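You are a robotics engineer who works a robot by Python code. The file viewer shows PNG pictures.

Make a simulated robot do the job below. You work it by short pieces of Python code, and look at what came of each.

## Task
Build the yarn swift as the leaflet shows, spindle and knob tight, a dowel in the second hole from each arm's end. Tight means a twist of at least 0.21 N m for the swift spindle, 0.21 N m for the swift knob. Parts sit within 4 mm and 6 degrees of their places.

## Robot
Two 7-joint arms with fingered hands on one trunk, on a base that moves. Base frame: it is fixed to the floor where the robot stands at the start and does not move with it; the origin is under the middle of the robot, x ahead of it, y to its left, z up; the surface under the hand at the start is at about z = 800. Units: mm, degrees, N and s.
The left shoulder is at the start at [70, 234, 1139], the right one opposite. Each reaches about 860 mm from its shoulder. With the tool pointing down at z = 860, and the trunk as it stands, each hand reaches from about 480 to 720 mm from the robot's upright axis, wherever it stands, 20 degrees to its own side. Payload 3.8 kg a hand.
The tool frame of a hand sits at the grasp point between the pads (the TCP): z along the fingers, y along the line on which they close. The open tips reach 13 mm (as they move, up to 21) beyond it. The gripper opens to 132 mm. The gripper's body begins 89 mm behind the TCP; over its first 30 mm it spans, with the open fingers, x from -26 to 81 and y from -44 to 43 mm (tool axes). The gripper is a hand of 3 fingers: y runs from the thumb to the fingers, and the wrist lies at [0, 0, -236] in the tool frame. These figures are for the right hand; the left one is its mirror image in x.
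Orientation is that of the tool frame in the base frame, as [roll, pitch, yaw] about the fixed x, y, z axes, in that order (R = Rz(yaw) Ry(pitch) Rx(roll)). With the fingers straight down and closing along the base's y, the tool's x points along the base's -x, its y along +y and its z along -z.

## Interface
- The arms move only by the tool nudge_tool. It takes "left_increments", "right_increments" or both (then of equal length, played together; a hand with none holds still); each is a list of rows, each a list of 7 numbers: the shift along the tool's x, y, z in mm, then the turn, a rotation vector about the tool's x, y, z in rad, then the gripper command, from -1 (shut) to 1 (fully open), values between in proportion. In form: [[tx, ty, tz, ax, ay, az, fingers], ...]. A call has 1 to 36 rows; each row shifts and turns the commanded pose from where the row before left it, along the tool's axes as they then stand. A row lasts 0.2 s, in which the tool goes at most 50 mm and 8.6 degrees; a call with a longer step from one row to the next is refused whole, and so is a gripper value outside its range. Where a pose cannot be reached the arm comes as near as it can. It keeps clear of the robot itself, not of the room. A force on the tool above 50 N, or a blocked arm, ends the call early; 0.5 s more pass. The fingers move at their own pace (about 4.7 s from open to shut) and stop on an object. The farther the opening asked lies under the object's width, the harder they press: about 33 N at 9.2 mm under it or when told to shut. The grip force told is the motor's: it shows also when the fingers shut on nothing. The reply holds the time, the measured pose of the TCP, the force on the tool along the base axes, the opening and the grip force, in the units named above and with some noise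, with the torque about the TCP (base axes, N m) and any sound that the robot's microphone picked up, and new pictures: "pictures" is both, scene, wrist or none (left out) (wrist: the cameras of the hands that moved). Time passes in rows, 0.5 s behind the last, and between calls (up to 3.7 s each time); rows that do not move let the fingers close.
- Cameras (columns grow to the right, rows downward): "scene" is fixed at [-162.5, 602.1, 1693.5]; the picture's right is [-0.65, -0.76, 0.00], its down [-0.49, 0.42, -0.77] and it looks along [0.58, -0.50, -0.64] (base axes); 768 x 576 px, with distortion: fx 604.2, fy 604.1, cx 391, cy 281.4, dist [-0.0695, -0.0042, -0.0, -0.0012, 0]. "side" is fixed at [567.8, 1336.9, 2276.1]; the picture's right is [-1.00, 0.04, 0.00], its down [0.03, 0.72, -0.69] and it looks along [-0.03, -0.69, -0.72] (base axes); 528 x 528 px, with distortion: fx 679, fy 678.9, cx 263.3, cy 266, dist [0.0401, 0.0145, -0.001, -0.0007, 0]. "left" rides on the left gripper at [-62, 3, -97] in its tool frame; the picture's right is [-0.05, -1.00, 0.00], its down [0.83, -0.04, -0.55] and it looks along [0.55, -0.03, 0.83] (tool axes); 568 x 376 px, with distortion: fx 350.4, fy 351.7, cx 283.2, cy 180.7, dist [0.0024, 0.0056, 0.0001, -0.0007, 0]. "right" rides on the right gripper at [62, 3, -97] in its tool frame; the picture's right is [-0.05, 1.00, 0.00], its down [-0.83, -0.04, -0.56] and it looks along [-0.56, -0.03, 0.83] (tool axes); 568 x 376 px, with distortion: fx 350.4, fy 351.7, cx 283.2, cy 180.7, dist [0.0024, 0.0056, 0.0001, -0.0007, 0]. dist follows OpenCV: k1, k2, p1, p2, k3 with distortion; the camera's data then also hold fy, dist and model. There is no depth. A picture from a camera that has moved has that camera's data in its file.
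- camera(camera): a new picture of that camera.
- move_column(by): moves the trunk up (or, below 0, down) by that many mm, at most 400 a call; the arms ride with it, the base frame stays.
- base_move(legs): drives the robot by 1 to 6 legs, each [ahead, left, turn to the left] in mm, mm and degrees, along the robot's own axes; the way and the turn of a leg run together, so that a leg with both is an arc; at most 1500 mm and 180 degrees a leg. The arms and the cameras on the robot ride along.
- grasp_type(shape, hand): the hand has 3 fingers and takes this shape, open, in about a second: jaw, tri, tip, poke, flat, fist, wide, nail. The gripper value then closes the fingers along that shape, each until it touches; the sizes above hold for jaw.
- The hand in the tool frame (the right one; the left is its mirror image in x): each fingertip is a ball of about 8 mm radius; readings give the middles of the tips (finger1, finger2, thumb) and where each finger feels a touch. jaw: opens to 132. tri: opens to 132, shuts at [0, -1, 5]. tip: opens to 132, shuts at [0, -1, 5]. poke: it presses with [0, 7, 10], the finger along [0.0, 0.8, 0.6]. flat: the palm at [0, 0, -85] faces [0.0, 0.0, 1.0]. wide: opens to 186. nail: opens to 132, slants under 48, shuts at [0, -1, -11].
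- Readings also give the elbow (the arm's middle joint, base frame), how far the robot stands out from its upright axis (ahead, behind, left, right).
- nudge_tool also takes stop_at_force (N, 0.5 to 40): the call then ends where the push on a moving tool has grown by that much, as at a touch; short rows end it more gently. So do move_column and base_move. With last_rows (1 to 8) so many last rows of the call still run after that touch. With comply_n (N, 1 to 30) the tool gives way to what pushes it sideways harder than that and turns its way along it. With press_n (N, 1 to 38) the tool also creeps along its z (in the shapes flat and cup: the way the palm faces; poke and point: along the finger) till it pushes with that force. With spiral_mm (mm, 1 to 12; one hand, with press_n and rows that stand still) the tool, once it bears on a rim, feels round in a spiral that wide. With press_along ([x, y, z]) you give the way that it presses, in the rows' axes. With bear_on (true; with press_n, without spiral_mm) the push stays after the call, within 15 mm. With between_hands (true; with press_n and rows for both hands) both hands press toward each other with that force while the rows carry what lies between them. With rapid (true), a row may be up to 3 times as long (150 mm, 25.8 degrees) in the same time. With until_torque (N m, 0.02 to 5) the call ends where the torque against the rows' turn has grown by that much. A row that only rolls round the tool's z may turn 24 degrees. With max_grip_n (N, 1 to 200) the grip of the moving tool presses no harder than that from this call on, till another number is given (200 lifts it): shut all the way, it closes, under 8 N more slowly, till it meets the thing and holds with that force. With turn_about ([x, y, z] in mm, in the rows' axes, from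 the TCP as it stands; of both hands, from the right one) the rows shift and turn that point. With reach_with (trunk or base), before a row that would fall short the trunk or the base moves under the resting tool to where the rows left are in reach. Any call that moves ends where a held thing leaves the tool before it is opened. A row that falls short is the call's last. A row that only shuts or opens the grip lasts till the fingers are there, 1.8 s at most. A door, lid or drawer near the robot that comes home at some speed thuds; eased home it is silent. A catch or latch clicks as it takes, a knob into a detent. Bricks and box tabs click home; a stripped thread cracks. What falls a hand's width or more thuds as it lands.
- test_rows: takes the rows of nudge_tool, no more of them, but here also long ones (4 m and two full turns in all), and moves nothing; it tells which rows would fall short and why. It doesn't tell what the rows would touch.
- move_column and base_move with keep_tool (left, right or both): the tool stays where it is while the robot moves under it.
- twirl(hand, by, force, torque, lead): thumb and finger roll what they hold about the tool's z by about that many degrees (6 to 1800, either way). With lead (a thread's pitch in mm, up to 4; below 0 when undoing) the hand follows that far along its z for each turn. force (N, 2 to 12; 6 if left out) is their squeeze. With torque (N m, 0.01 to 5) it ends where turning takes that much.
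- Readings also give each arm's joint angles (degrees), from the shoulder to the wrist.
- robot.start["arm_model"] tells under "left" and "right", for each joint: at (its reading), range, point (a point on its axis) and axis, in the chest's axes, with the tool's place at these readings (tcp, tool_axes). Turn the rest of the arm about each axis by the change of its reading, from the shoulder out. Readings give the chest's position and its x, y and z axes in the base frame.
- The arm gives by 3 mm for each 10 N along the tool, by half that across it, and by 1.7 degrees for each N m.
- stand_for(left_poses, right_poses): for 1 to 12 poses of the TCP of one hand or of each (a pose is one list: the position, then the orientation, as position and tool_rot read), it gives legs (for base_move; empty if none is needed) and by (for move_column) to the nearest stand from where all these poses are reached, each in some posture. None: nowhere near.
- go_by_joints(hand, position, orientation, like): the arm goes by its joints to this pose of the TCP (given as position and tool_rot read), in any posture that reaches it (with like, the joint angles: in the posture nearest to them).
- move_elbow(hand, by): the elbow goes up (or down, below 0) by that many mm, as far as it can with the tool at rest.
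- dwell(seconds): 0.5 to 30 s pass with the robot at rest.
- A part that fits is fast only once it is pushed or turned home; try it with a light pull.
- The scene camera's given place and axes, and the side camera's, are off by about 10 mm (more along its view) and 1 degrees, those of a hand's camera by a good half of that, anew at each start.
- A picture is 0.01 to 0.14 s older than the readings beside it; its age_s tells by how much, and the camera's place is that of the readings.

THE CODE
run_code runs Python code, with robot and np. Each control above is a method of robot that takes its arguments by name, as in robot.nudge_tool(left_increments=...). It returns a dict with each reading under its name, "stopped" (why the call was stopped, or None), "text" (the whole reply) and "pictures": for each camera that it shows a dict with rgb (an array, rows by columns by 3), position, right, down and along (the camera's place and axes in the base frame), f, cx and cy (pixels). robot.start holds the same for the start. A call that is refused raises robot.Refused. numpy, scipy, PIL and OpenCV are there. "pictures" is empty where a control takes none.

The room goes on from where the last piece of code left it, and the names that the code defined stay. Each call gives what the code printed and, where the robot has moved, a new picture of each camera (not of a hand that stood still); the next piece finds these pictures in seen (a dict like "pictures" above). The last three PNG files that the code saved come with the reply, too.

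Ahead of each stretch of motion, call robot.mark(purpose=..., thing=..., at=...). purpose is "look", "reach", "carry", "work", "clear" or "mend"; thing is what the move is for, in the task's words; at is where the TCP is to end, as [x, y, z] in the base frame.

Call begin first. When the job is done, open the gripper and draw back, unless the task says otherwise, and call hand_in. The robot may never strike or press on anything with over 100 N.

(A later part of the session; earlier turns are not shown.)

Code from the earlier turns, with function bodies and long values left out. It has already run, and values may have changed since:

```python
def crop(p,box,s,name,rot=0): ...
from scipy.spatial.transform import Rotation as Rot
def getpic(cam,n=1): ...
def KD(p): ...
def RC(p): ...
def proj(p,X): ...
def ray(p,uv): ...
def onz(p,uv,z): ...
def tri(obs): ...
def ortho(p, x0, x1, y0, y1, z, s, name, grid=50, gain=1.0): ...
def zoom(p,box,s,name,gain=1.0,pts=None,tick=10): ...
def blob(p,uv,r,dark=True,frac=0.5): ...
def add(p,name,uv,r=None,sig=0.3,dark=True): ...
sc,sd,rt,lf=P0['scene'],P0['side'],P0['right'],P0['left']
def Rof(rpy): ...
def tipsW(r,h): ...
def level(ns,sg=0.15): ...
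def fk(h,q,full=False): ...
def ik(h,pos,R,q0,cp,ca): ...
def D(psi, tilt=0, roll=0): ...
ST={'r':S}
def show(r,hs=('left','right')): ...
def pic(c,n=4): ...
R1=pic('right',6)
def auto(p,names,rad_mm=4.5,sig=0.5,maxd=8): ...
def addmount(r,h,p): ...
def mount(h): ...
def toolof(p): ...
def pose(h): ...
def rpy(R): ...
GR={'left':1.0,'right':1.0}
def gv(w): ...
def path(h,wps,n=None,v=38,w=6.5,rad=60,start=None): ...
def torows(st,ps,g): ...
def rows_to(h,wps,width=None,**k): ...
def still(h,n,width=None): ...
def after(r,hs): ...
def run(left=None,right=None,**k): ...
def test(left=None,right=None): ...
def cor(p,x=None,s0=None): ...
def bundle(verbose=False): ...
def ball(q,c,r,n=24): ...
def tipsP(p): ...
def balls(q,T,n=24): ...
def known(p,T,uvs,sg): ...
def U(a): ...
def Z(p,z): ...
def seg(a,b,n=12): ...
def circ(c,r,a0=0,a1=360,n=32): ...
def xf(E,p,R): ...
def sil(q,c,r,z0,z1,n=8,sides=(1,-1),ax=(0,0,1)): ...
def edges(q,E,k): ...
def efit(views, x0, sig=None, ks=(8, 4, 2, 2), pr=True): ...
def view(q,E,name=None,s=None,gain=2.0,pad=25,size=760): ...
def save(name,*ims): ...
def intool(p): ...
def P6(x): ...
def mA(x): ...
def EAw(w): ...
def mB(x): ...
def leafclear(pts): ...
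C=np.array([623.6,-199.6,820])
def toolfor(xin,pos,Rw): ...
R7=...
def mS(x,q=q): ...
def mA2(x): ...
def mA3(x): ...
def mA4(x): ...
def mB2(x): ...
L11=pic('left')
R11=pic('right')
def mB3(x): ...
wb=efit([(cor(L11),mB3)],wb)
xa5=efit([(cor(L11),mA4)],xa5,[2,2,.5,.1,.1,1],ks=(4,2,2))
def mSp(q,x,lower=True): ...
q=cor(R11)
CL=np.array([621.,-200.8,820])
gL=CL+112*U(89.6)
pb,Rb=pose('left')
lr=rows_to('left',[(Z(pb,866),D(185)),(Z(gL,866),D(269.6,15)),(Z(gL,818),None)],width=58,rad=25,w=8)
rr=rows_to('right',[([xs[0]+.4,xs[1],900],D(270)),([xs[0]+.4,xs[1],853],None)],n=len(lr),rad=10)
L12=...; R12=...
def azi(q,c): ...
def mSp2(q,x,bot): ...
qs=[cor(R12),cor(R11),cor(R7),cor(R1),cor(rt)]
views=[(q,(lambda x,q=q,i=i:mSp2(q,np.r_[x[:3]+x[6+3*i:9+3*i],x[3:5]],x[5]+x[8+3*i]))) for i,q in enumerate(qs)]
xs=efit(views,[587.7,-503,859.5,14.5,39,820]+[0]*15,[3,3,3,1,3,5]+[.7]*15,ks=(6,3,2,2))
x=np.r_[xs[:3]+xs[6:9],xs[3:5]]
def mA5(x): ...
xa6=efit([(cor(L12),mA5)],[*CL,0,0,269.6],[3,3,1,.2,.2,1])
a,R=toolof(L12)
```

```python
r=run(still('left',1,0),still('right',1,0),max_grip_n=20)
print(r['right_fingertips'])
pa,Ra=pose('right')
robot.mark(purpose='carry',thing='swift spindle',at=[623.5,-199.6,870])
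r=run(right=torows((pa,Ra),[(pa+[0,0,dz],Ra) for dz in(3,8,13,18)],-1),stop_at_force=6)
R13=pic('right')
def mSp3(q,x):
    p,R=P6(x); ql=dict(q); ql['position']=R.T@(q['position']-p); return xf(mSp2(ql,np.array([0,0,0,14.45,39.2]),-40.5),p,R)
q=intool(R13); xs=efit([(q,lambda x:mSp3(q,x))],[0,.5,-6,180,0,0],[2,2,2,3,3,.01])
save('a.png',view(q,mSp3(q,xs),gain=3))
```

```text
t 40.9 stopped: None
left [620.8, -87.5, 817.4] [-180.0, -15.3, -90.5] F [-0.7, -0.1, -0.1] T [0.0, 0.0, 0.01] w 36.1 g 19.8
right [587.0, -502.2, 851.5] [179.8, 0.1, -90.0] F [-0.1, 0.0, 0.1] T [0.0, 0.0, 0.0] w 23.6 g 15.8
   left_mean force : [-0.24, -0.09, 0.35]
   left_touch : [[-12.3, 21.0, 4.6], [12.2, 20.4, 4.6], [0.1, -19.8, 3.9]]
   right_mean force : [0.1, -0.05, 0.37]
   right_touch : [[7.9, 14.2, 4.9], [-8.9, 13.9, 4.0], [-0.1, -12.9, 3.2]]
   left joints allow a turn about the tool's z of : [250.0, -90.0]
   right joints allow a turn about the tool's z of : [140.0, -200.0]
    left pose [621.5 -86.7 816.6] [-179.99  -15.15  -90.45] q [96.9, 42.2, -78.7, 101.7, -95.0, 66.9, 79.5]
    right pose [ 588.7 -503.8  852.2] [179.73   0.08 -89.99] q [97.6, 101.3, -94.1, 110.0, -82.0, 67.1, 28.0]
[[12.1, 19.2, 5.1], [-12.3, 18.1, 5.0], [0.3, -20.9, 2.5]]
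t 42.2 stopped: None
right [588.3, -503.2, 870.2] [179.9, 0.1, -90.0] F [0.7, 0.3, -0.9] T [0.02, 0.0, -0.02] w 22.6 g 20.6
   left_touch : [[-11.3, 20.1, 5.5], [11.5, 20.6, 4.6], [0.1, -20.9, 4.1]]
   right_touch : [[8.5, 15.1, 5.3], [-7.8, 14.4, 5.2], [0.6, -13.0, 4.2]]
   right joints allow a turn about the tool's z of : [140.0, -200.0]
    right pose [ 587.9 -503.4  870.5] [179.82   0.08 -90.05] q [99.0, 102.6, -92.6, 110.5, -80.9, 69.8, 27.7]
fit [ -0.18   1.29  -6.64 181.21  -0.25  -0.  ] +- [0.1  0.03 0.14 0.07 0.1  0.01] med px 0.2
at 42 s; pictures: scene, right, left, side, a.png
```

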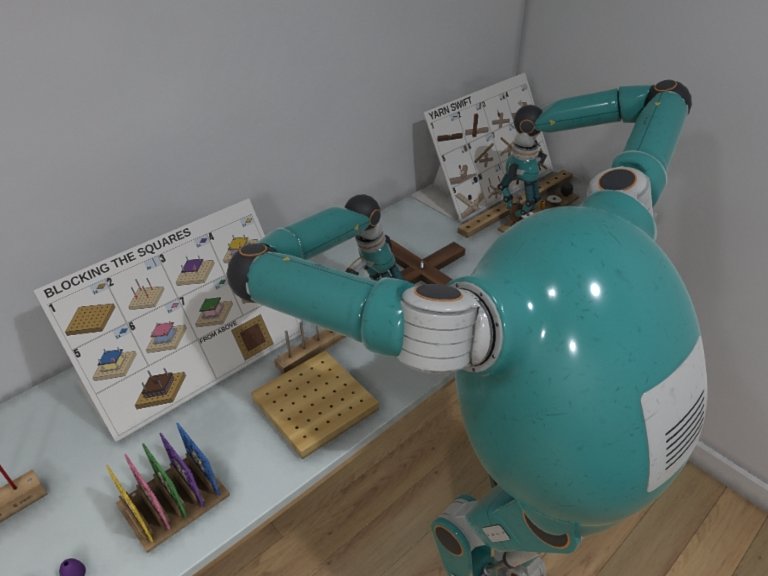

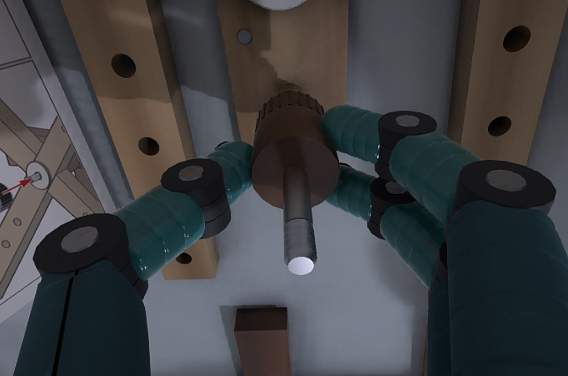

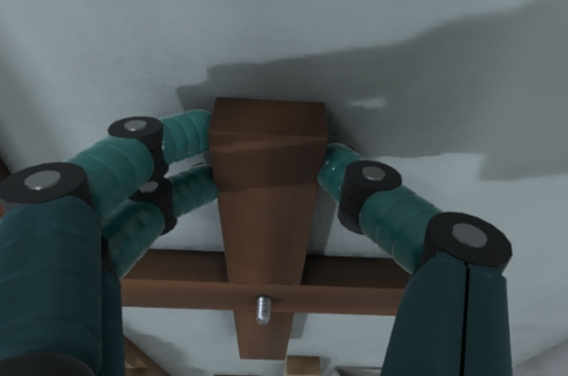

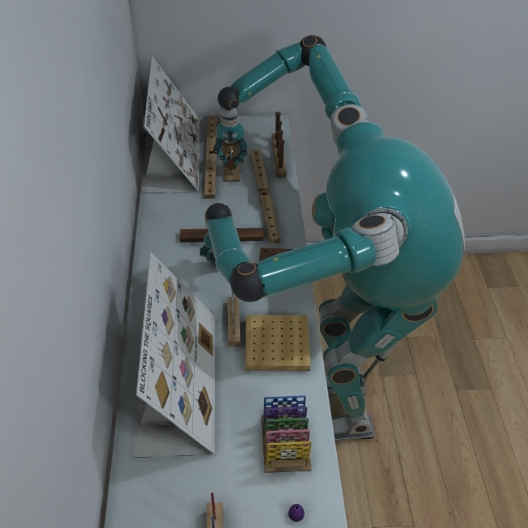

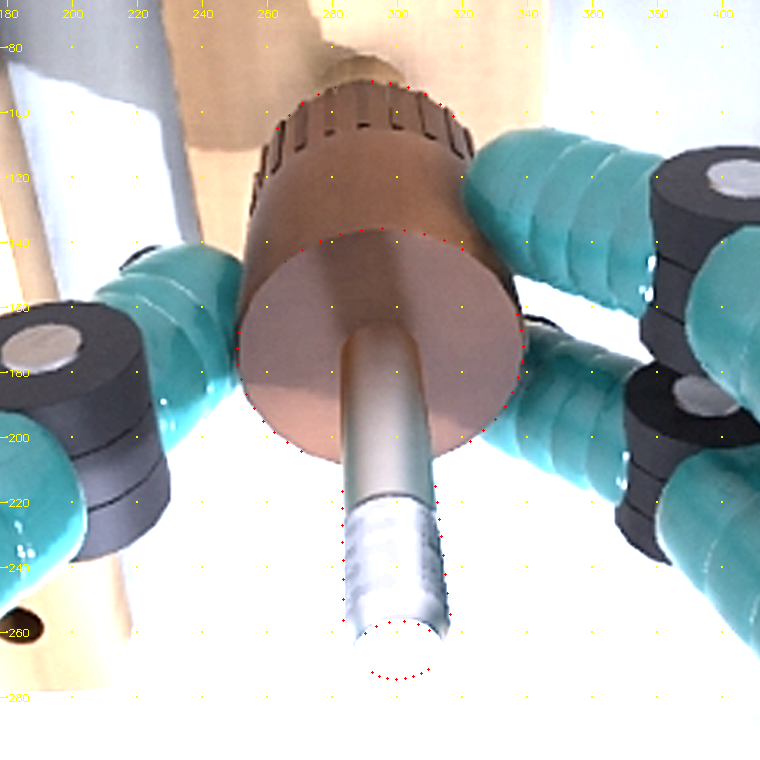

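```python
pa,Ra=pose('right')
rr=rows_to('right',[(Z(pa,915),None),([624.2,-199,922],D(270))],rad=35)
r=run(right=rr)
R14=pic('right'); L14=pic('left')
q=intool(R14); xs=efit([(q,lambda x:mSp3(q,x))],xs,[2,2,2,3,3,.01])
def mX(x): return xf(np.vstack([seg((22,s*20,0),(36,s*20,0),6) for s in(1,-1)]+[seg((20,s*25,z),(20,s*110,z)) for s in(1,-1) for z in(0,-20)]+[circ((0,0,14.5),3,0,360,12)]),*P6(x))
zoom(R14,(120,0,460,190),4.5,'a.png',gain=2.5,pts=proj(cor(R14),mX([*C,0,0,270.3])[:,:3]),tick=20)
```

```text
t 45.3 stopped: None
right [624.1, -198.2, 921.8] [-179.5, -0.1, -89.8] F [-0.8, 0.2, 0.4] T [-0.01, -0.03, 0.03] w 22.6 g 20.3
   left_touch : [[-11.7, 20.5, 5.4], [11.6, 20.0, 4.6], [1.0, -19.4, 4.1]]
   right_touch : [[7.9, 14.5, 4.3], [-8.1, 14.1, 5.1], [0.2, -13.4, 4.2]]
   right joints allow a turn about the tool's z of : [100.0, -240.0]
    right pose [ 623.7 -197.8  921.8] [-179.59   -0.09  -89.91] q [114.1, 61.9, -86.1, 111.4, -80.3, 79.8, 72.9]
fit [ -0.22   1.25  -6.64 181.18  -0.5   -0.  ] +- [0.1  0.03 0.15 0.07 0.1  0.01] med px 0.13
at 45 s; pictures: scene, right, side, a.png
```

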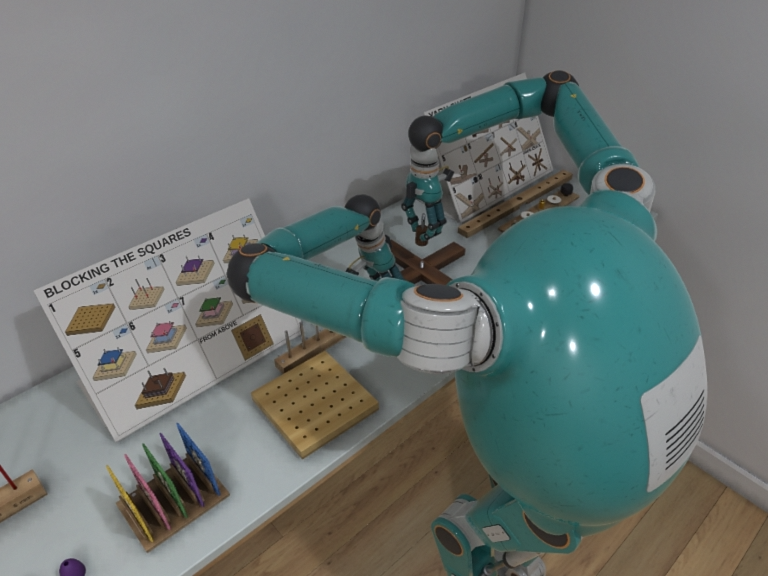

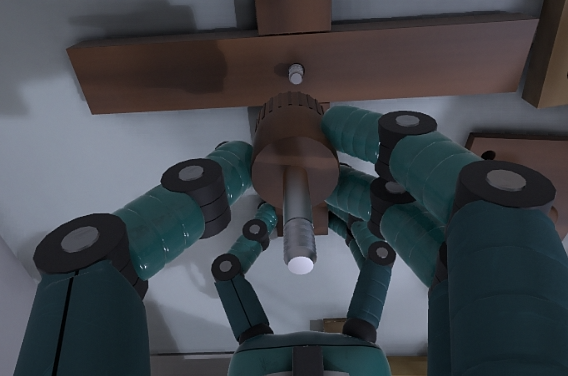

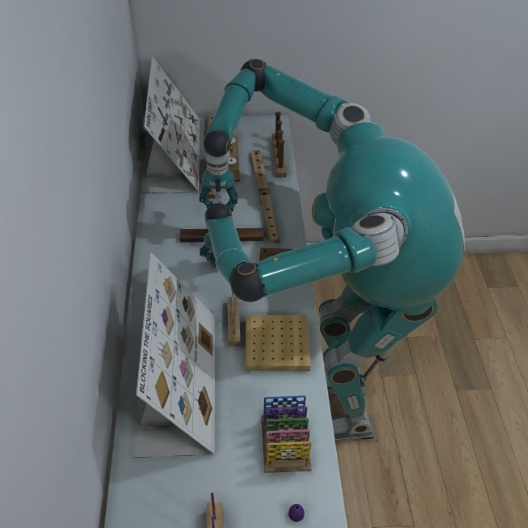

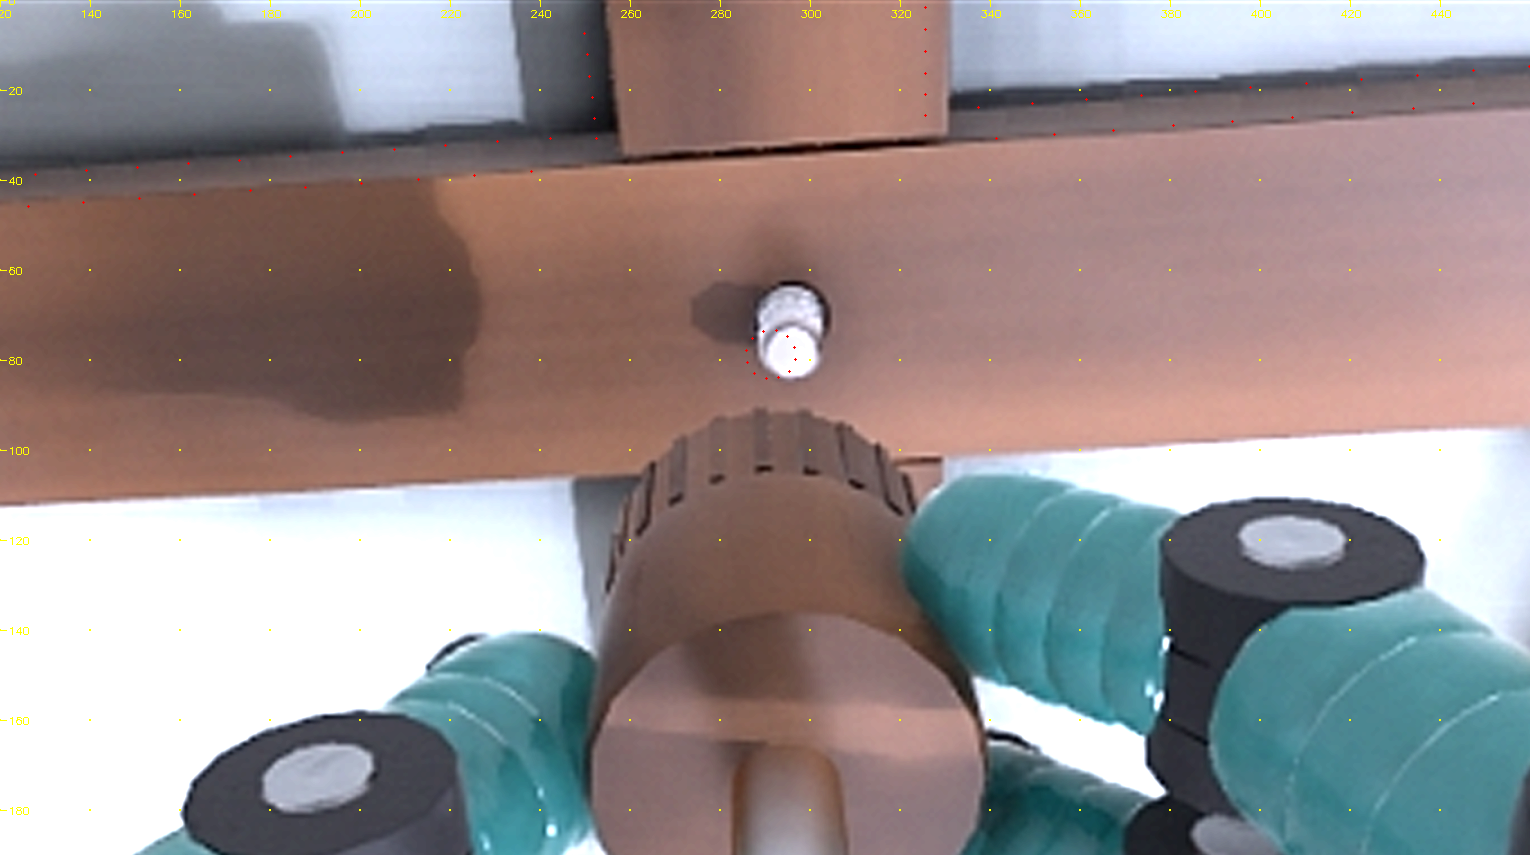

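```python
def EX(bolt=True):
    E=[seg((22,s*20,0),(36,s*20,0),6) for s in(1,-1)]+[seg((20,s*25,0),(20,s*100,0)) for s in(1,-1)]+[seg((20,s*25,-20),(20,s*100,-20),6) for s in(1,-1)]
    if bolt: E+=[seg((-20,s*30,0),(-20,s*120,0)) for s in(1,-1)]+[seg((-18,130,0),(18,130,0),6)]
    return np.vstack(E)
q=cor(R14)
xc=efit([(q,lambda x:xf(EX(),*P6(x)))],[621,-200,820,0,0,270],[3,3,1,.15,.15,1],ks=(4,2,2))
xbolt=efit([(q,lambda x:np.vstack([circ((x[0],x[1],xc[2]+14.5),3,20,160,10),sil(q,(x[0],x[1],xc[2]),4,2,12),circ((x[0],x[1],xc[2]),4,210,330,8)]))],xc[:2],ks=(2,2))
def tipof(xin,d): t,Ri=P6(xin); return np.r_[t+Ri@[0,0,d],xin[3:6]]
def upright(xin,pos,psi,frac=1.0):
    t,Ri=P6(xin); ax=Ri@[0,0,1]; v=np.cross(ax,[0,0,-1]); R=D(psi)@Rot.from_rotvec(v*frac).as_matrix(); return np.array(pos)-R@t,R
pT,RT_=upright(tipof(xs,-40.5),[*xbolt,xc[2]+14.5+3],270,0.6); print(pT,rpy(RT_))
r=run(right=rows_to('right',[(pT+[0,0,20],RT_),(pT,None)],n=6,rad=8))
R15=pic('right'); L15=pic('left')
q=cor(R15); xc2=efit([(q,lambda x:xf(EX(False),*P6(x)))],xc,[3,3,1,.15,.15,1],ks=(5,2,2))
a,R=toolof(R15); print('spindle bottom',a+R@tipof(xs,-40.5)[:3],'bolt',xc2[:2]+xbolt-xc[:2])
zoom(L15,(210,270,320,376),8,'a.png',gain=2.5)
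```

```text
fit [ 620.98 -199.51  820.07    0.19   -0.09  269.79] +- [0.07 0.07 0.24 0.1  0.12 0.04] med px 0.14
fit [ 621.14 -199.66] +- [0.05 0.07] med px 0.06
[ 621.97546794 -200.05392503  871.41606624] [179.29200389  -0.30284775 -89.99812885]
t 46.9 stopped: None
right [621.3, -200.4, 871.2] [179.0, -0.3, -89.9] F [-0.2, -0.4, -0.9] T [0.02, 0.01, -0.03] w 22.6 g 19.9
   left_touch : [[-12.1, 20.7, 5.0], [11.9, 20.4, 4.8], [0.5, -20.0, 4.1]]
   right_touch : [[8.8, 14.9, 4.9], [-8.3, 13.7, 5.3], [-0.4, -12.7, 3.0]]
   right joints allow a turn about the tool's z of : [100.0, -240.0]
    right pose [ 621.7 -200.7  872.2] [179.11  -0.28 -89.85] q [109.8, 60.0, -89.5, 110.6, -84.3, 75.5, 73.0]
fit [ 621.03 -199.38  820.69    0.19   -0.06  269.78] +- [0.06 0.12 0.43 0.15 0.13 0.05] med px 0.15
spindle bottom [ 620.8015551  -200.29279281  838.35006466] bolt [ 621.19054758 -199.52434104]
at 47 s; pictures: scene, right, side, a.png
```

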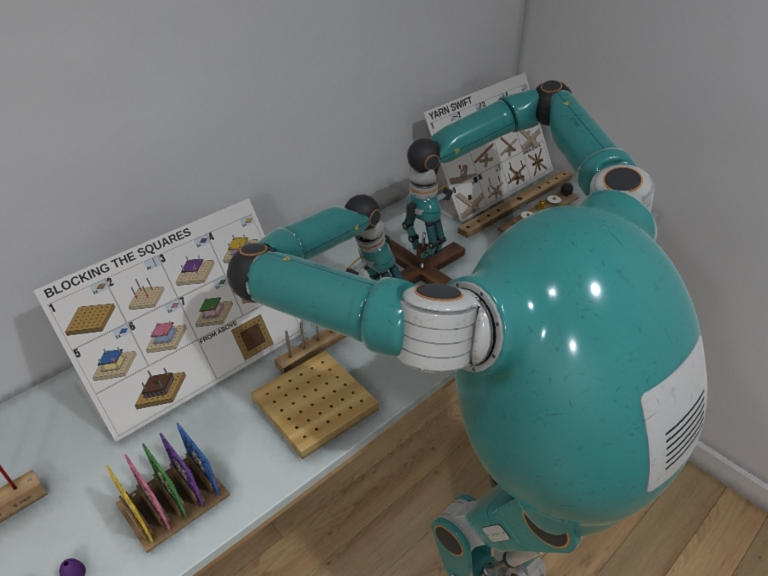

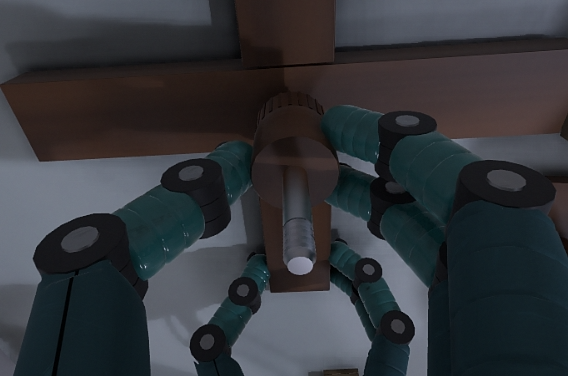

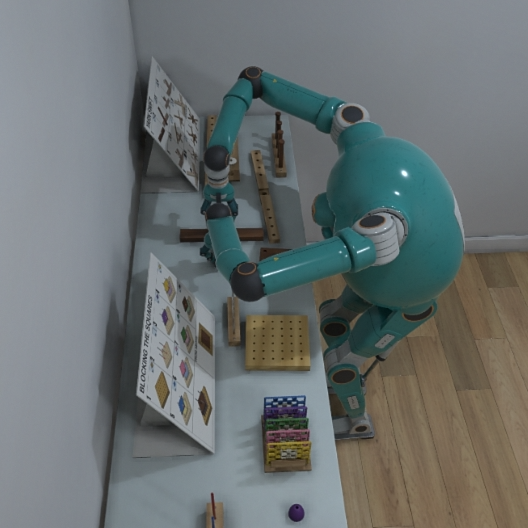

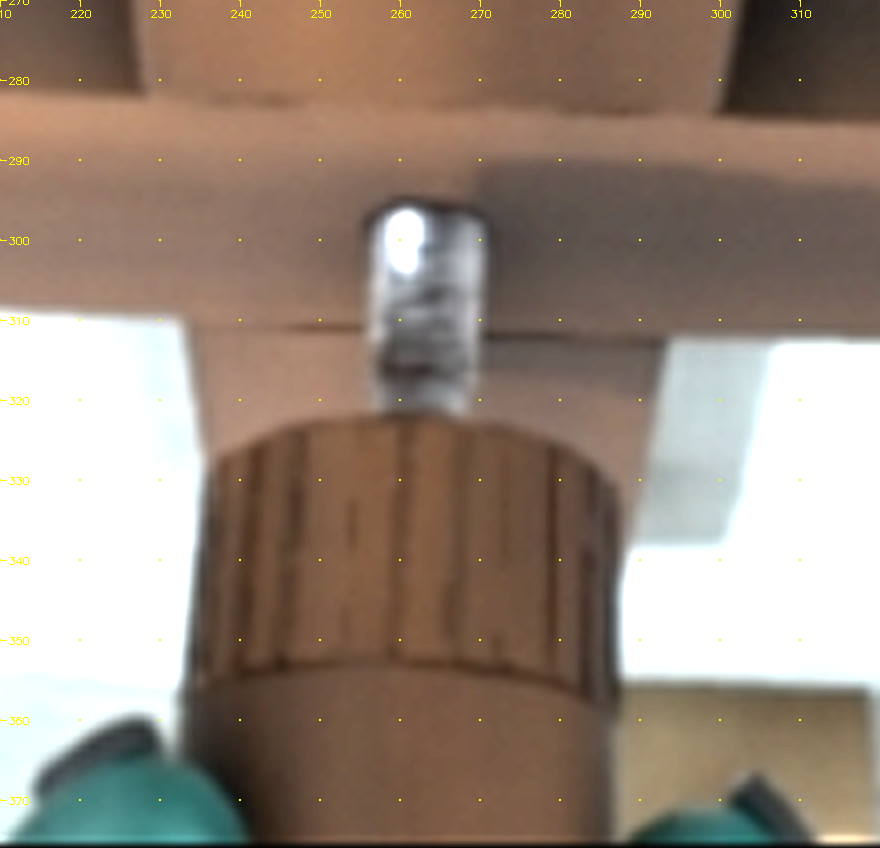

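```python
pa,Ra=pose('right')
r=run(right=torows((pa,Ra),[(pa+[.4,.7,-dz],Ra) for dz in(1.5,3,4.5,6,7.5,9,10.5,12,13.5,15)],-1),stop_at_force=3)
R16=pic('right'); L16=pic('left')
def spincheck(p,x0):
    q=intool(p); x=efit([(q,lambda x:mSp3(q,x))],x0,[2,2,4,3,3,.01],pr=False); q=cor(p)
    c=efit([(q,lambda x:xf(EX(False),*P6(x)))],xc,[3,3,1,.15,.15,1],ks=(6,2,2),pr=False); a,R=toolof(p)
    print('in tool',x.round(2),'bottom rel. to bolt foot',(a+R@tipof(x,-40.5)[:3]-c[:3]).round(2),'axis',(R@Rof(x[3:6])[:,2]).round(3)); return x
xs=spincheck(R16,xs)
zoom(L16,(210,270,320,376),8,'a.png',gain=2.5)
```

```text
t 49.1 stopped: None
right [622.8, -199.4, 857.2] [179.1, -0.3, -89.9] F [-0.8, -0.5, 1.5] T [-0.01, 0.0, 0.01] w 22.6 g 20.3
   left_touch : [[-12.4, 20.2, 5.2], [11.7, 20.5, 4.2], [-0.2, -19.8, 4.5]]
   right_touch : [[8.2, 15.0, 5.2], [-8.5, 14.0, 5.2], [1.1, -13.6, 3.2]]
   right joints allow a turn about the tool's z of : [100.0, -240.0]
    right pose [ 622.2 -200.4  858.8] [179.1   -0.29 -89.95] q [108.4, 59.1, -90.1, 110.2, -85.9, 74.4, 73.3]
in tool [ -0.12   1.22  -7.19 180.72  -0.21  -0.  ] bottom rel. to bolt foot [-0.2  -0.2   4.39] axis [0.003 0.001 1.   ]
at 49 s; pictures: scene, right, side, a.png
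```

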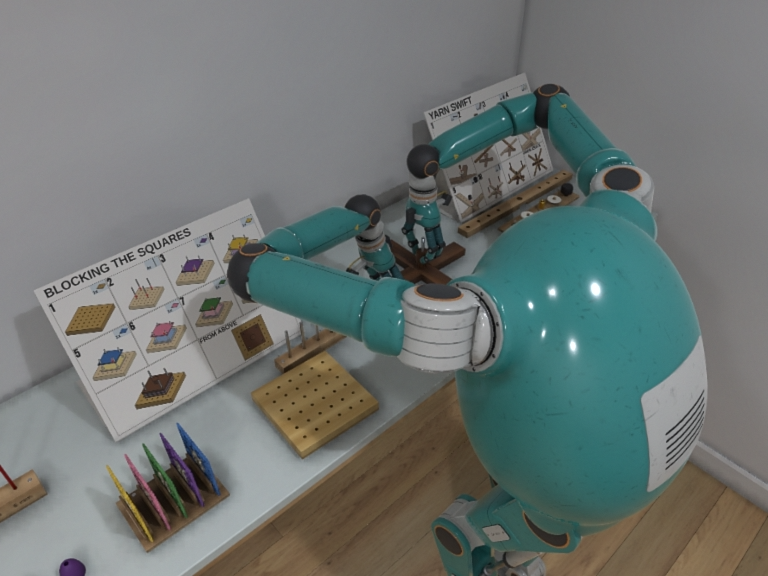

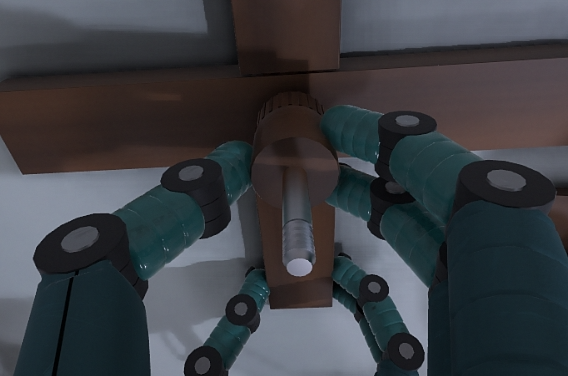

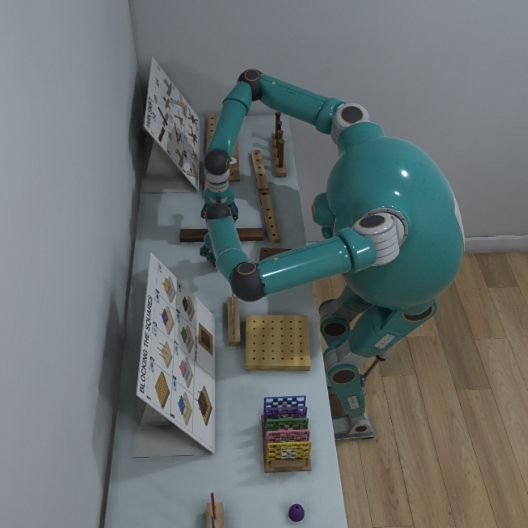

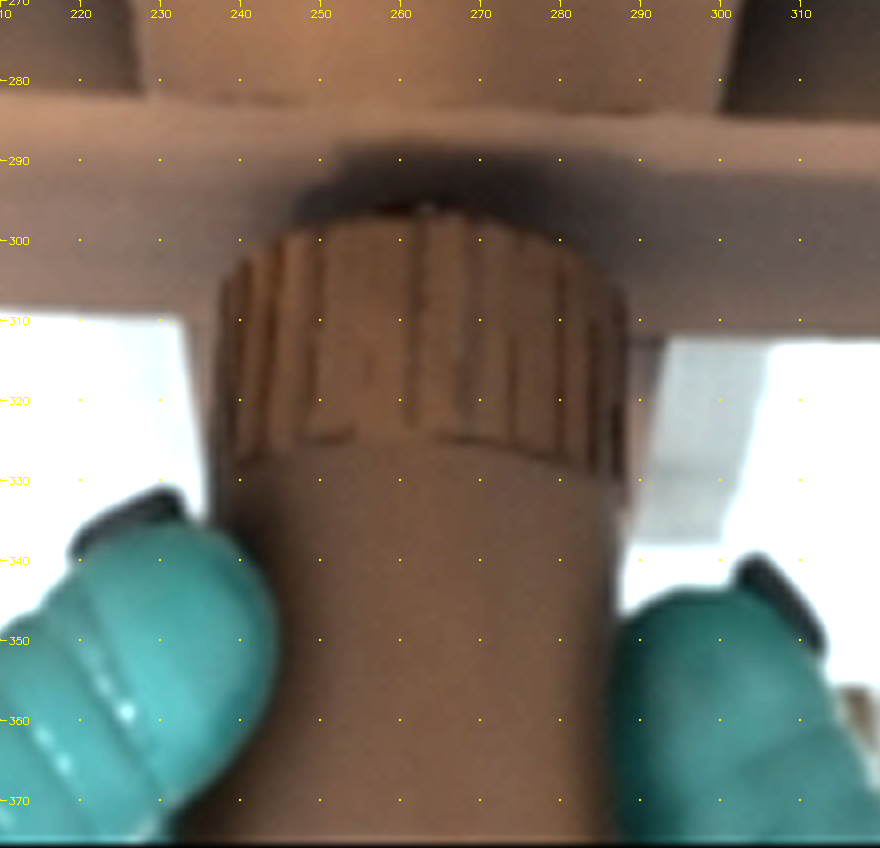

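```python
robot.mark(purpose='work',thing='swift spindle',at=[622,-200,854])
r=robot.twirl(hand='right',by=90,force=8,torque=0.33,lead=1.5); after(r,['right']); print(r['text'])
R17=pic('right'); L17=pic('left'); xs=spincheck(R17,xs)
zoom(L17,(210,270,320,376),8,'a.png',gain=2.5)
```

```text
t 59.2 stopped: None
right [620.2, -198.9, 857.0] [179.4, -0.4, -120.2] F [-0.6, -0.6, -1.1] T [0.02, -0.02, 0.0] w 32.6 g 0.0
   left_mean force : [0.07, 0.28, 0.18]
   left_touch : [[-11.7, 19.5, 5.3], [11.6, 20.5, 5.4], [0.3, -20.3, 3.4]]
   right_mean force : [-0.13, -0.26, 0.12]
   fingers rolled : 90.0
   strokes : 2
    right pose [ 621.  -199.1  858.1] [ 179.4    -0.43 -120.15] q [103.0, 59.2, -83.0, 110.7, -88.7, 78.7, 104.1]
t: 59.2
left_position: [620.8, -87.4, 817.4]
left_tool_rot: [-180.0, -15.3, -90.4]
left_wrist_force: [-0.3, 0.5, -0.2]
left_mean force: [0.07, 0.28, 0.18]
left_torque: [-0.01, 0.0, -0.01]
left_width: 35.4
left_grip_force: 19.3
left_shape: jaw
left_fingertips: [[-12.3, 25.3, 5.2], [12.2, 25.0, 5.4], [-0.4, -25.8, 4.5]]
left_touch: [[-11.7, 19.5, 5.3], [11.6, 20.5, 5.4], [0.3, -20.3, 3.4]]
left_joint angles: [96.8, 42.2, -78.7, 101.7, -95.1, 66.8, 79.4]
left_elbow: [543.4, 260.6, 1089.6]
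right_position: [620.2, -198.9, 857.0]
right_tool_rot: [179.4, -0.4, -120.2]
right_wrist_force: [-0.6, -0.6, -1.1]
right_mean force: [-0.13, -0.26, 0.12]
right_torque: [0.02, -0.02, 0.0]
right_width: 32.6
right_grip_force: 0.0
right_shape: tip
right_fingertips: [[12.3, 23.8, 5.5], [-12.3, 24.7, 5.4], [-0.5, -25.8, 3.8]]
right_joint angles: [103.0, 59.2, -83.0, 110.7, -88.7, 78.7, 104.1]
right_elbow: [516.5, -472.9, 1153.2]
trunk travel left (down, up): [-422.0, 60.0]
robot x, y, heading: [166.3, -70.2, 0.1]
stands out: [521.0, 280.0, 389.0, 470.0]
chest position: [192.5, -69.7, 1124.1]
chest axes: [[0.9358, 0.0012, -0.3525], [-0.0014, 1.0, 0.0], [0.3525, 0.0005, 0.9358]]
fingers rolled: 90.0
strokes: 2
in tool [  0.07  -0.84  -7.44 180.43  -0.12  -0.  ] bottom rel. to bolt foot [-0.2  -0.13  4.5 ] axis [0.005 0.003 1.   ]
at 59 s; pictures: scene, right, side, a.png
```

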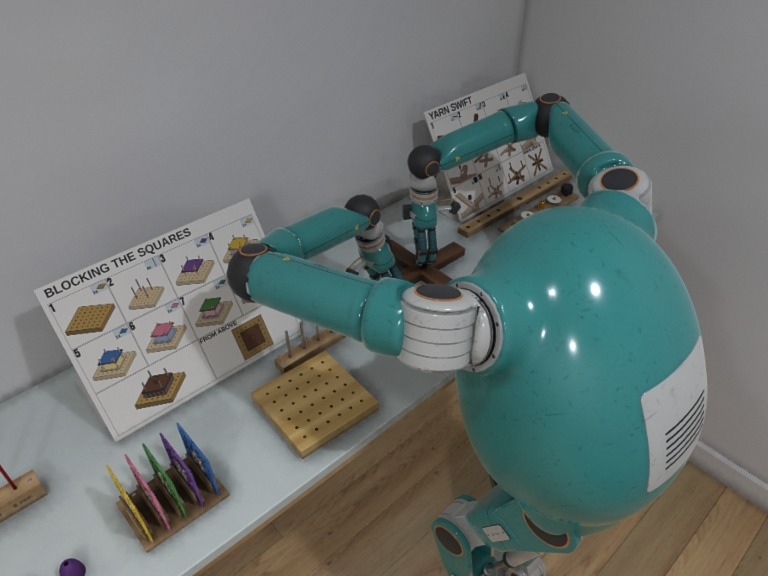

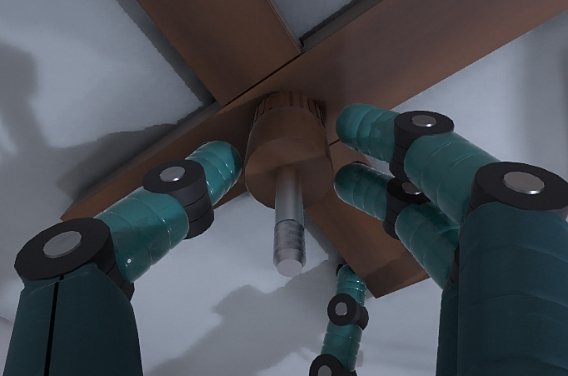

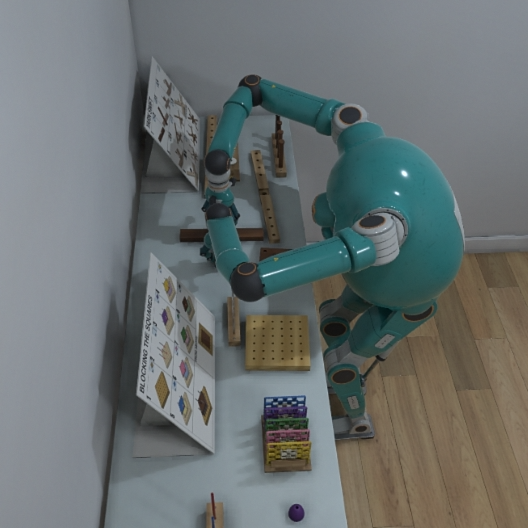

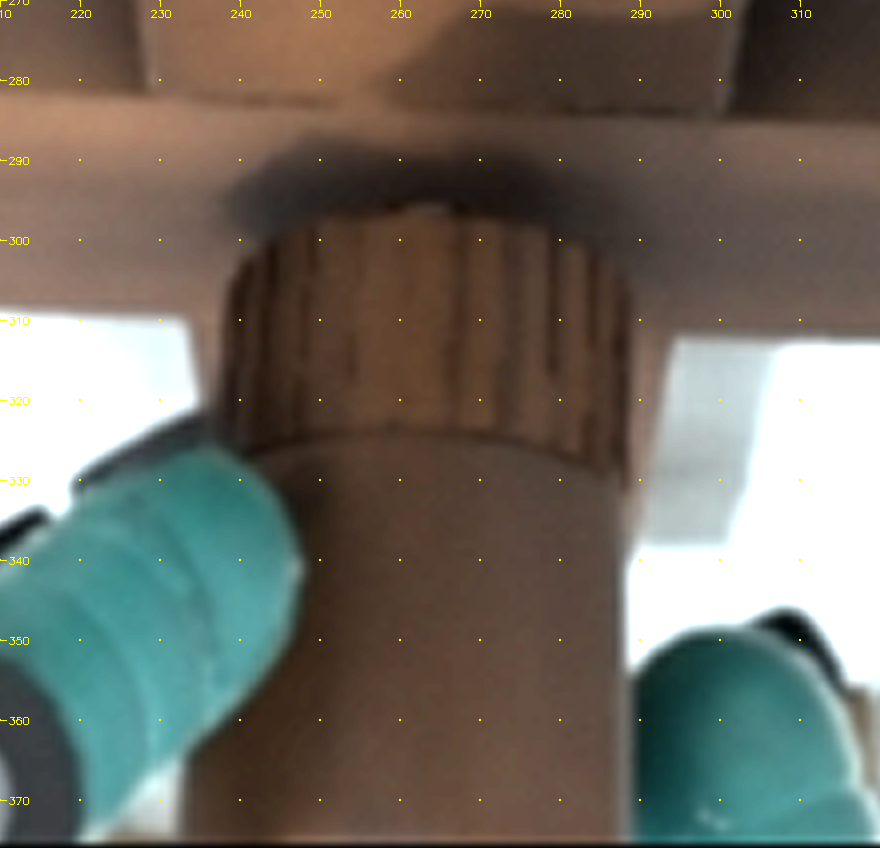

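```python
def rolls(deg,g,step=23.5,dz=0):
    n=int(np.ceil(abs(deg)/step)); return [[0,0,dz/n,0,0,float(np.radians(deg/n)),g] for i in range(n)]
def psi_of(R): return np.degrees(np.arctan2(R[1,0],R[0,0]))
def backstroke(xin,cen,psi_to,width,dz=0):
    pa,Ra=pose('right'); psi=(psi_of(Ra)-100)%360+100
    c=pa+Ra@[xin[0],xin[1],0]; R1_=D(psi+7); p1=c-R1_@[cen[0],cen[1],0]-[0,0,dz]
    GR['right']=gv(width)
    rows=torows((pa+Ra@[cen[0],cen[1],0],Ra),[(c-[0,0,dz],R1_)],GR['right'])+rolls(-(psi_to-psi-7),GR['right'])
    return rows
CEN=[-0.1,1.1,0]
rows=backstroke(xs,CEN,385,34)
if test(right=rows):
    r=run(right=rows,turn_about=CEN)
    R18=pic('right'); q=intool(R18); xs=efit([(q,lambda x:mSp3(q,x))],[0,1,-7.4,180,0,0],[3,3,4,3,3,.01],ks=(10,5,2,2))
    save('a.png',view(q,mSp3(q,xs),gain=3))
```

```text
every row is in reach
right fingertips at the last pose, as now bent (base frame): [[644.0, -217.0, 851.0], [622.0, -227.0, 852.0], [612.0, -177.0, 853.0]]
t 61.1 stopped: None
right [621.9, -198.2, 857.3] [-179.8, 0.2, 25.1] F [0.4, 0.2, -0.7] T [0.01, 0.03, -0.02] w 33.1 g 0.1
   left_touch : [[-12.3, 19.4, 5.4], [11.9, 20.5, 5.0], [-0.3, -19.9, 3.9]]
   right joints allow a turn about the tool's z of : [210.0, -130.0]
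    right pose [ 621.7 -199.6  858.1] [-179.9     0.19   25.  ] q [102.0, 59.0, -81.7, 111.0, -89.7, 79.5, -40.7]
fit [ -2.44   0.95  -7.19 179.86   0.44   0.  ] +- [0.11 0.04 0.16 0.07 0.11 0.01] med px 0.13
at 61 s; pictures: scene, right, side, a.png
```

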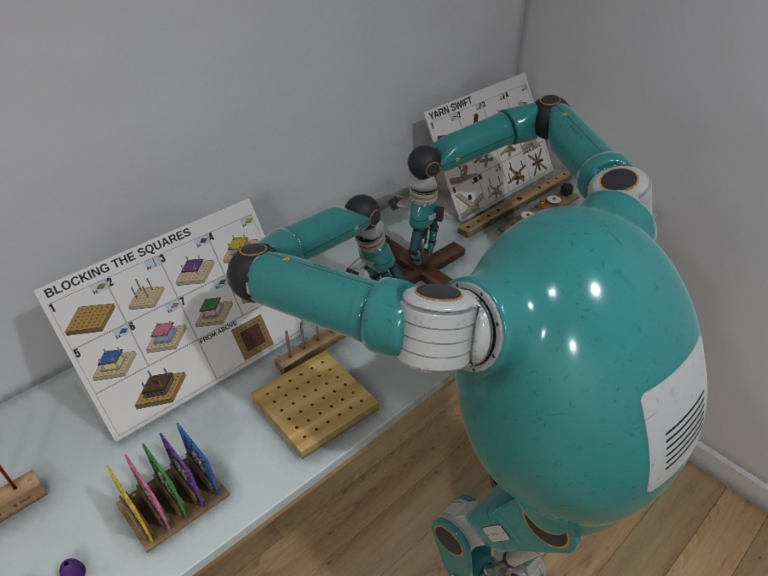

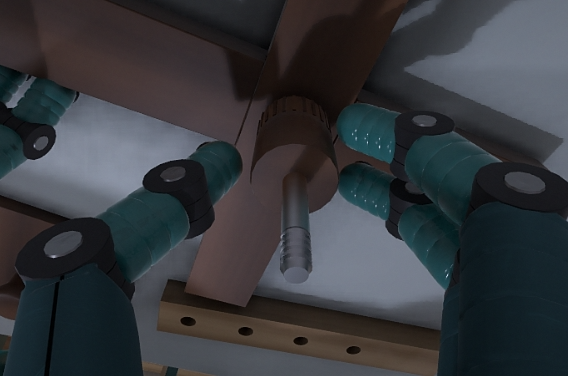

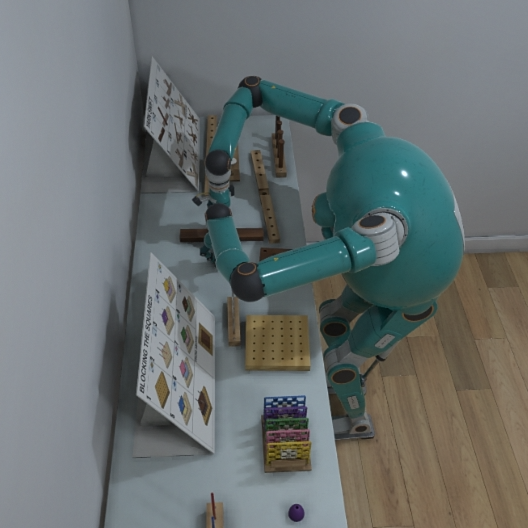

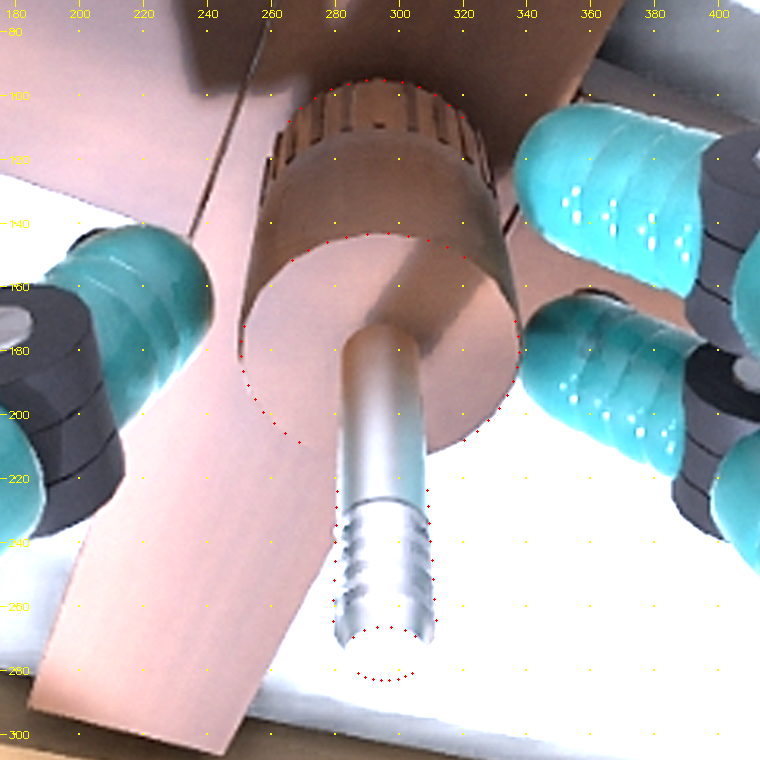

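```python
def gapL(p,z0=4):
    q=cor(p); c=xa6[:3]
    x=efit([(q,lambda x:circ((c[0]+x[1],c[1],c[2]+x[0]),14.45,50,130,16))],[z0,0],[5,.5],ks=(4,2,2),pr=False); return x[0]
print('gap before',gapL(L16),gapL(L17))
rows=[[.8*(xs[0]-CEN[0]),.8*(xs[1]-CEN[1]),0,0,0,0,gv(30)]]+still('right',1,0)+rolls(200,-1,step=20)
r=run(right=rows,turn_about=CEN,press_n=3,until_torque=0.25,max_grip_n=10)
R19=pic('right'); L19=pic('left'); q=intool(R19); xs=efit([(q,lambda x:mSp3(q,x))],[0,1,-7.4,180,0,0],[3,3,4,3,3,.01],ks=(10,5,2,2))
print('gap',gapL(L19))
zoom(L19,(210,270,320,376),8,'a.png',gain=2.5)
```

```text
gap before 5.616345280602347 5.3371697536554
t 65.3 stopped: None
right [621.4, -200.0, 853.5] [-179.7, 0.0, -175.3] F [1.9, 0.7, 2.5] T [-0.01, 0.01, 0.08] w 23.1 g 10.1
   left_touch : [[-12.6, 19.9, 4.9], [11.6, 20.8, 4.7], [-0.7, -19.7, 4.3]]
   right_touch : [[8.7, 13.0, 4.5], [-8.3, 11.6, 4.7], [-0.3, -13.1, 3.4]]
   right joints allow a turn about the tool's z of : [10.0, -330.0]
    right pose [ 622.  -200.4  853.8] [-179.75    0.   -175.31] q [96.5, 58.5, -75.3, 111.4, -92.9, 83.6, 159.8]
fit [ -0.78   0.14 -10.45 179.6   -1.4    0.  ] +- [0.13 0.04 0.2  0.09 0.19 0.01] med px 0.16
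gap 4.7221107221203305
at 65 s; pictures: scene, right, side, a.png
```

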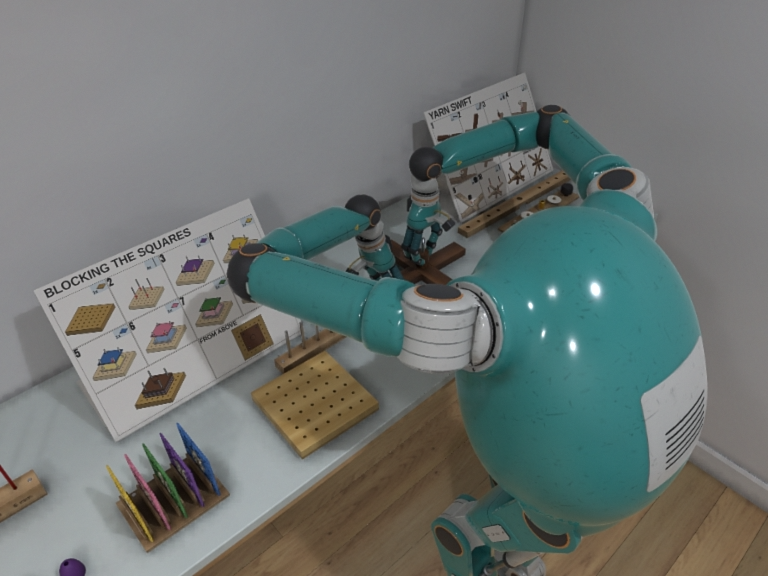

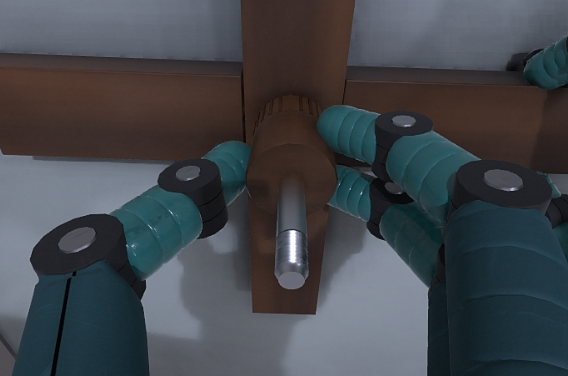

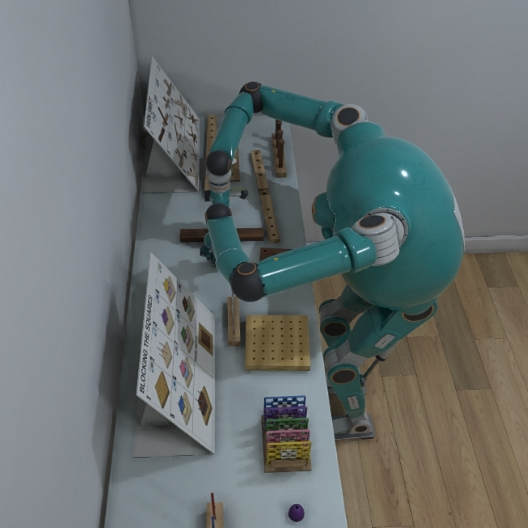

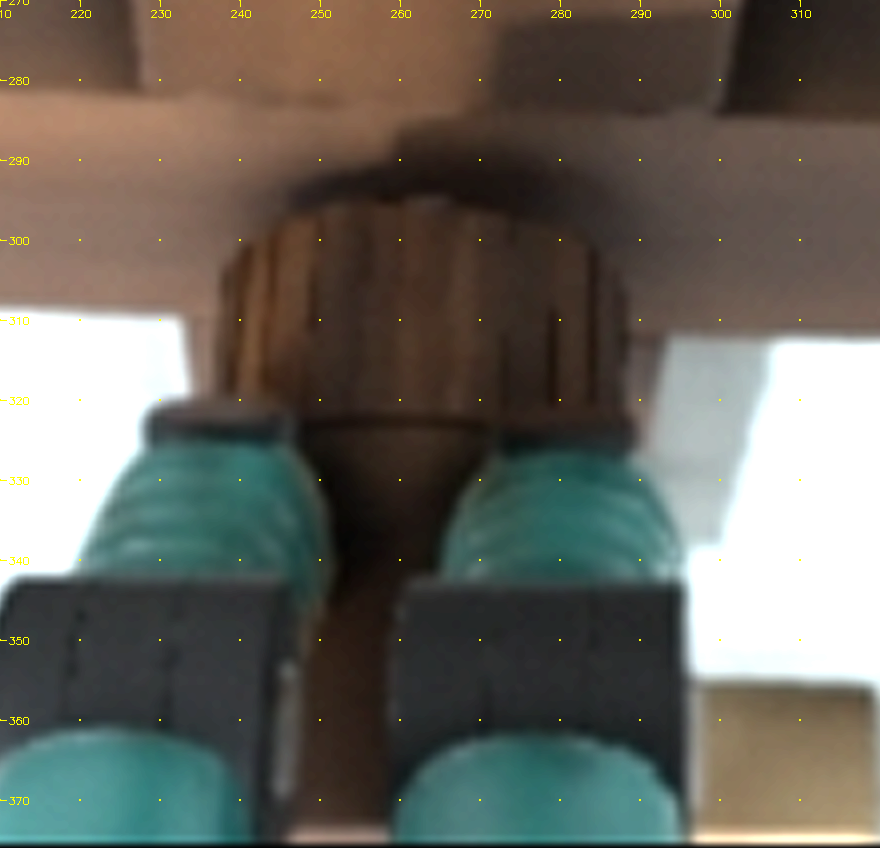

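```python
TA=[0.7,1.5,0]
def fitspin():
    global xs
    p=pic('right',2); q=intool(p); xs=efit([(q,lambda x:mSp3(q,x))],[0,1,xs[2],180,0,0],[3,3,4,1,1,.01],ks=(10,5,2,2),pr=False); return xs
def brief(r,h='right'):
    ST['r']=r; print('t',r['t'],r['stopped'],r[h+'_position'],r[h+'_tool_rot'],'F',r[h+'_wrist_force'],'T',r[h+'_torque'],'w',r[h+'_width'],'g',r[h+'_grip_force'],[(k,r[k]) for k in r if 'sound' in k or 'heard' in k]); return r
sh=[-1,-.7]
for i in range(4):
    brief(robot.nudge_tool(right_increments=[[0,0,0,0,0,0,gv(34)],[sh[0],sh[1],0,0,0,-np.radians(5),gv(34)]]+rolls(-210,gv(34)),turn_about=TA))
    fitspin(); print('  open',xs.round(2))
    r=brief(robot.nudge_tool(right_increments=[[.6*(xs[0]-CEN[0]),.6*(xs[1]-CEN[1]),.5,0,0,0,gv(30)]]+still('right',1,0)+rolls(215,-1,step=22),turn_about=TA,until_torque=0.2,max_grip_n=10))
    fitspin(); L19=pic('left',2); print('  held',xs.round(2),'gap',gapL(L19,4-.75*i).round(2))
    sh=[.6*(xs[0]-CEN[0]),.6*(xs[1]-CEN[1])]
    if r['stopped']: break
zoom(L19,(210,270,320,376),8,'a.png',gain=2.5)
```

```text
t 68.6 None [619.1, -199.6, 852.9] [179.9, -0.2, 40.4] F [0.2, -0.4, 0.5] T [-0.03, 0.0, 0.02] w 34.4 g 0.1 []
  open [ -0.08   0.5  -11.53 180.04   0.21   0.  ]
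t 72.6 None [621.0, -201.0, 852.0] [-179.9, 0.2, -175.0] F [-0.6, -0.8, 0.2] T [-0.01, -0.01, 0.0] w 22.9 g 6.6 []
  held [  0.38   0.49 -12.58 180.11   0.02  -0.  ] gap 4.11
t 76.1 None [619.0, -200.5, 853.0] [180.0, -0.1, 40.0] F [0.7, 0.0, 0.0] T [0.03, 0.01, -0.02] w 32.7 g 0.1 []
  open [  0.34   0.52 -10.92 179.88   0.39  -0.  ]
t 79.6 None [621.7, -202.3, 851.1] [180.0, -0.2, -175.0] F [0.0, 0.8, -0.7] T [0.01, 0.0, 0.02] w 22.4 g 9.9 []
  held [  0.48   0.94 -12.3  179.76  -0.23   0.  ] gap 3.52
t 83.1 None [618.2, -200.1, 851.7] [-180.0, 0.2, 40.0] F [0.4, -0.4, 0.0] T [-0.01, 0.01, 0.0] w 33.7 g 0.1 []
  open [  0.57   1.28 -10.74 179.77   0.49   0.  ]
t 86.9 None [620.5, -201.3, 851.2] [-179.9, 0.1, -174.9] F [0.3, -1.1, 0.3] T [0.0, 0.02, 0.04] w 21.9 g 9.3 []
  held [ -0.29   1.03 -11.97 179.62  -0.01   0.  ] gap 2.98
t 90.4 None [618.1, -200.1, 850.9] [-180.0, 0.2, 40.1] F [0.0, 0.1, 0.4] T [0.01, 0.02, 0.01] w 33.6 g 0.0 []
  open [ -0.5    0.83 -10.32 180.03   0.42  -0.  ]
t 94.5 None [620.1, -201.9, 850.7] [-180.0, 0.0, -175.2] F [-0.7, -0.1, 0.3] T [0.0, 0.0, 0.0] w 23.4 g 10.7 []
  held [  0.7    0.93 -10.46 179.74   0.34   0.  ] gap 2.9
at 95 s; pictures: scene, side, a.png
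```

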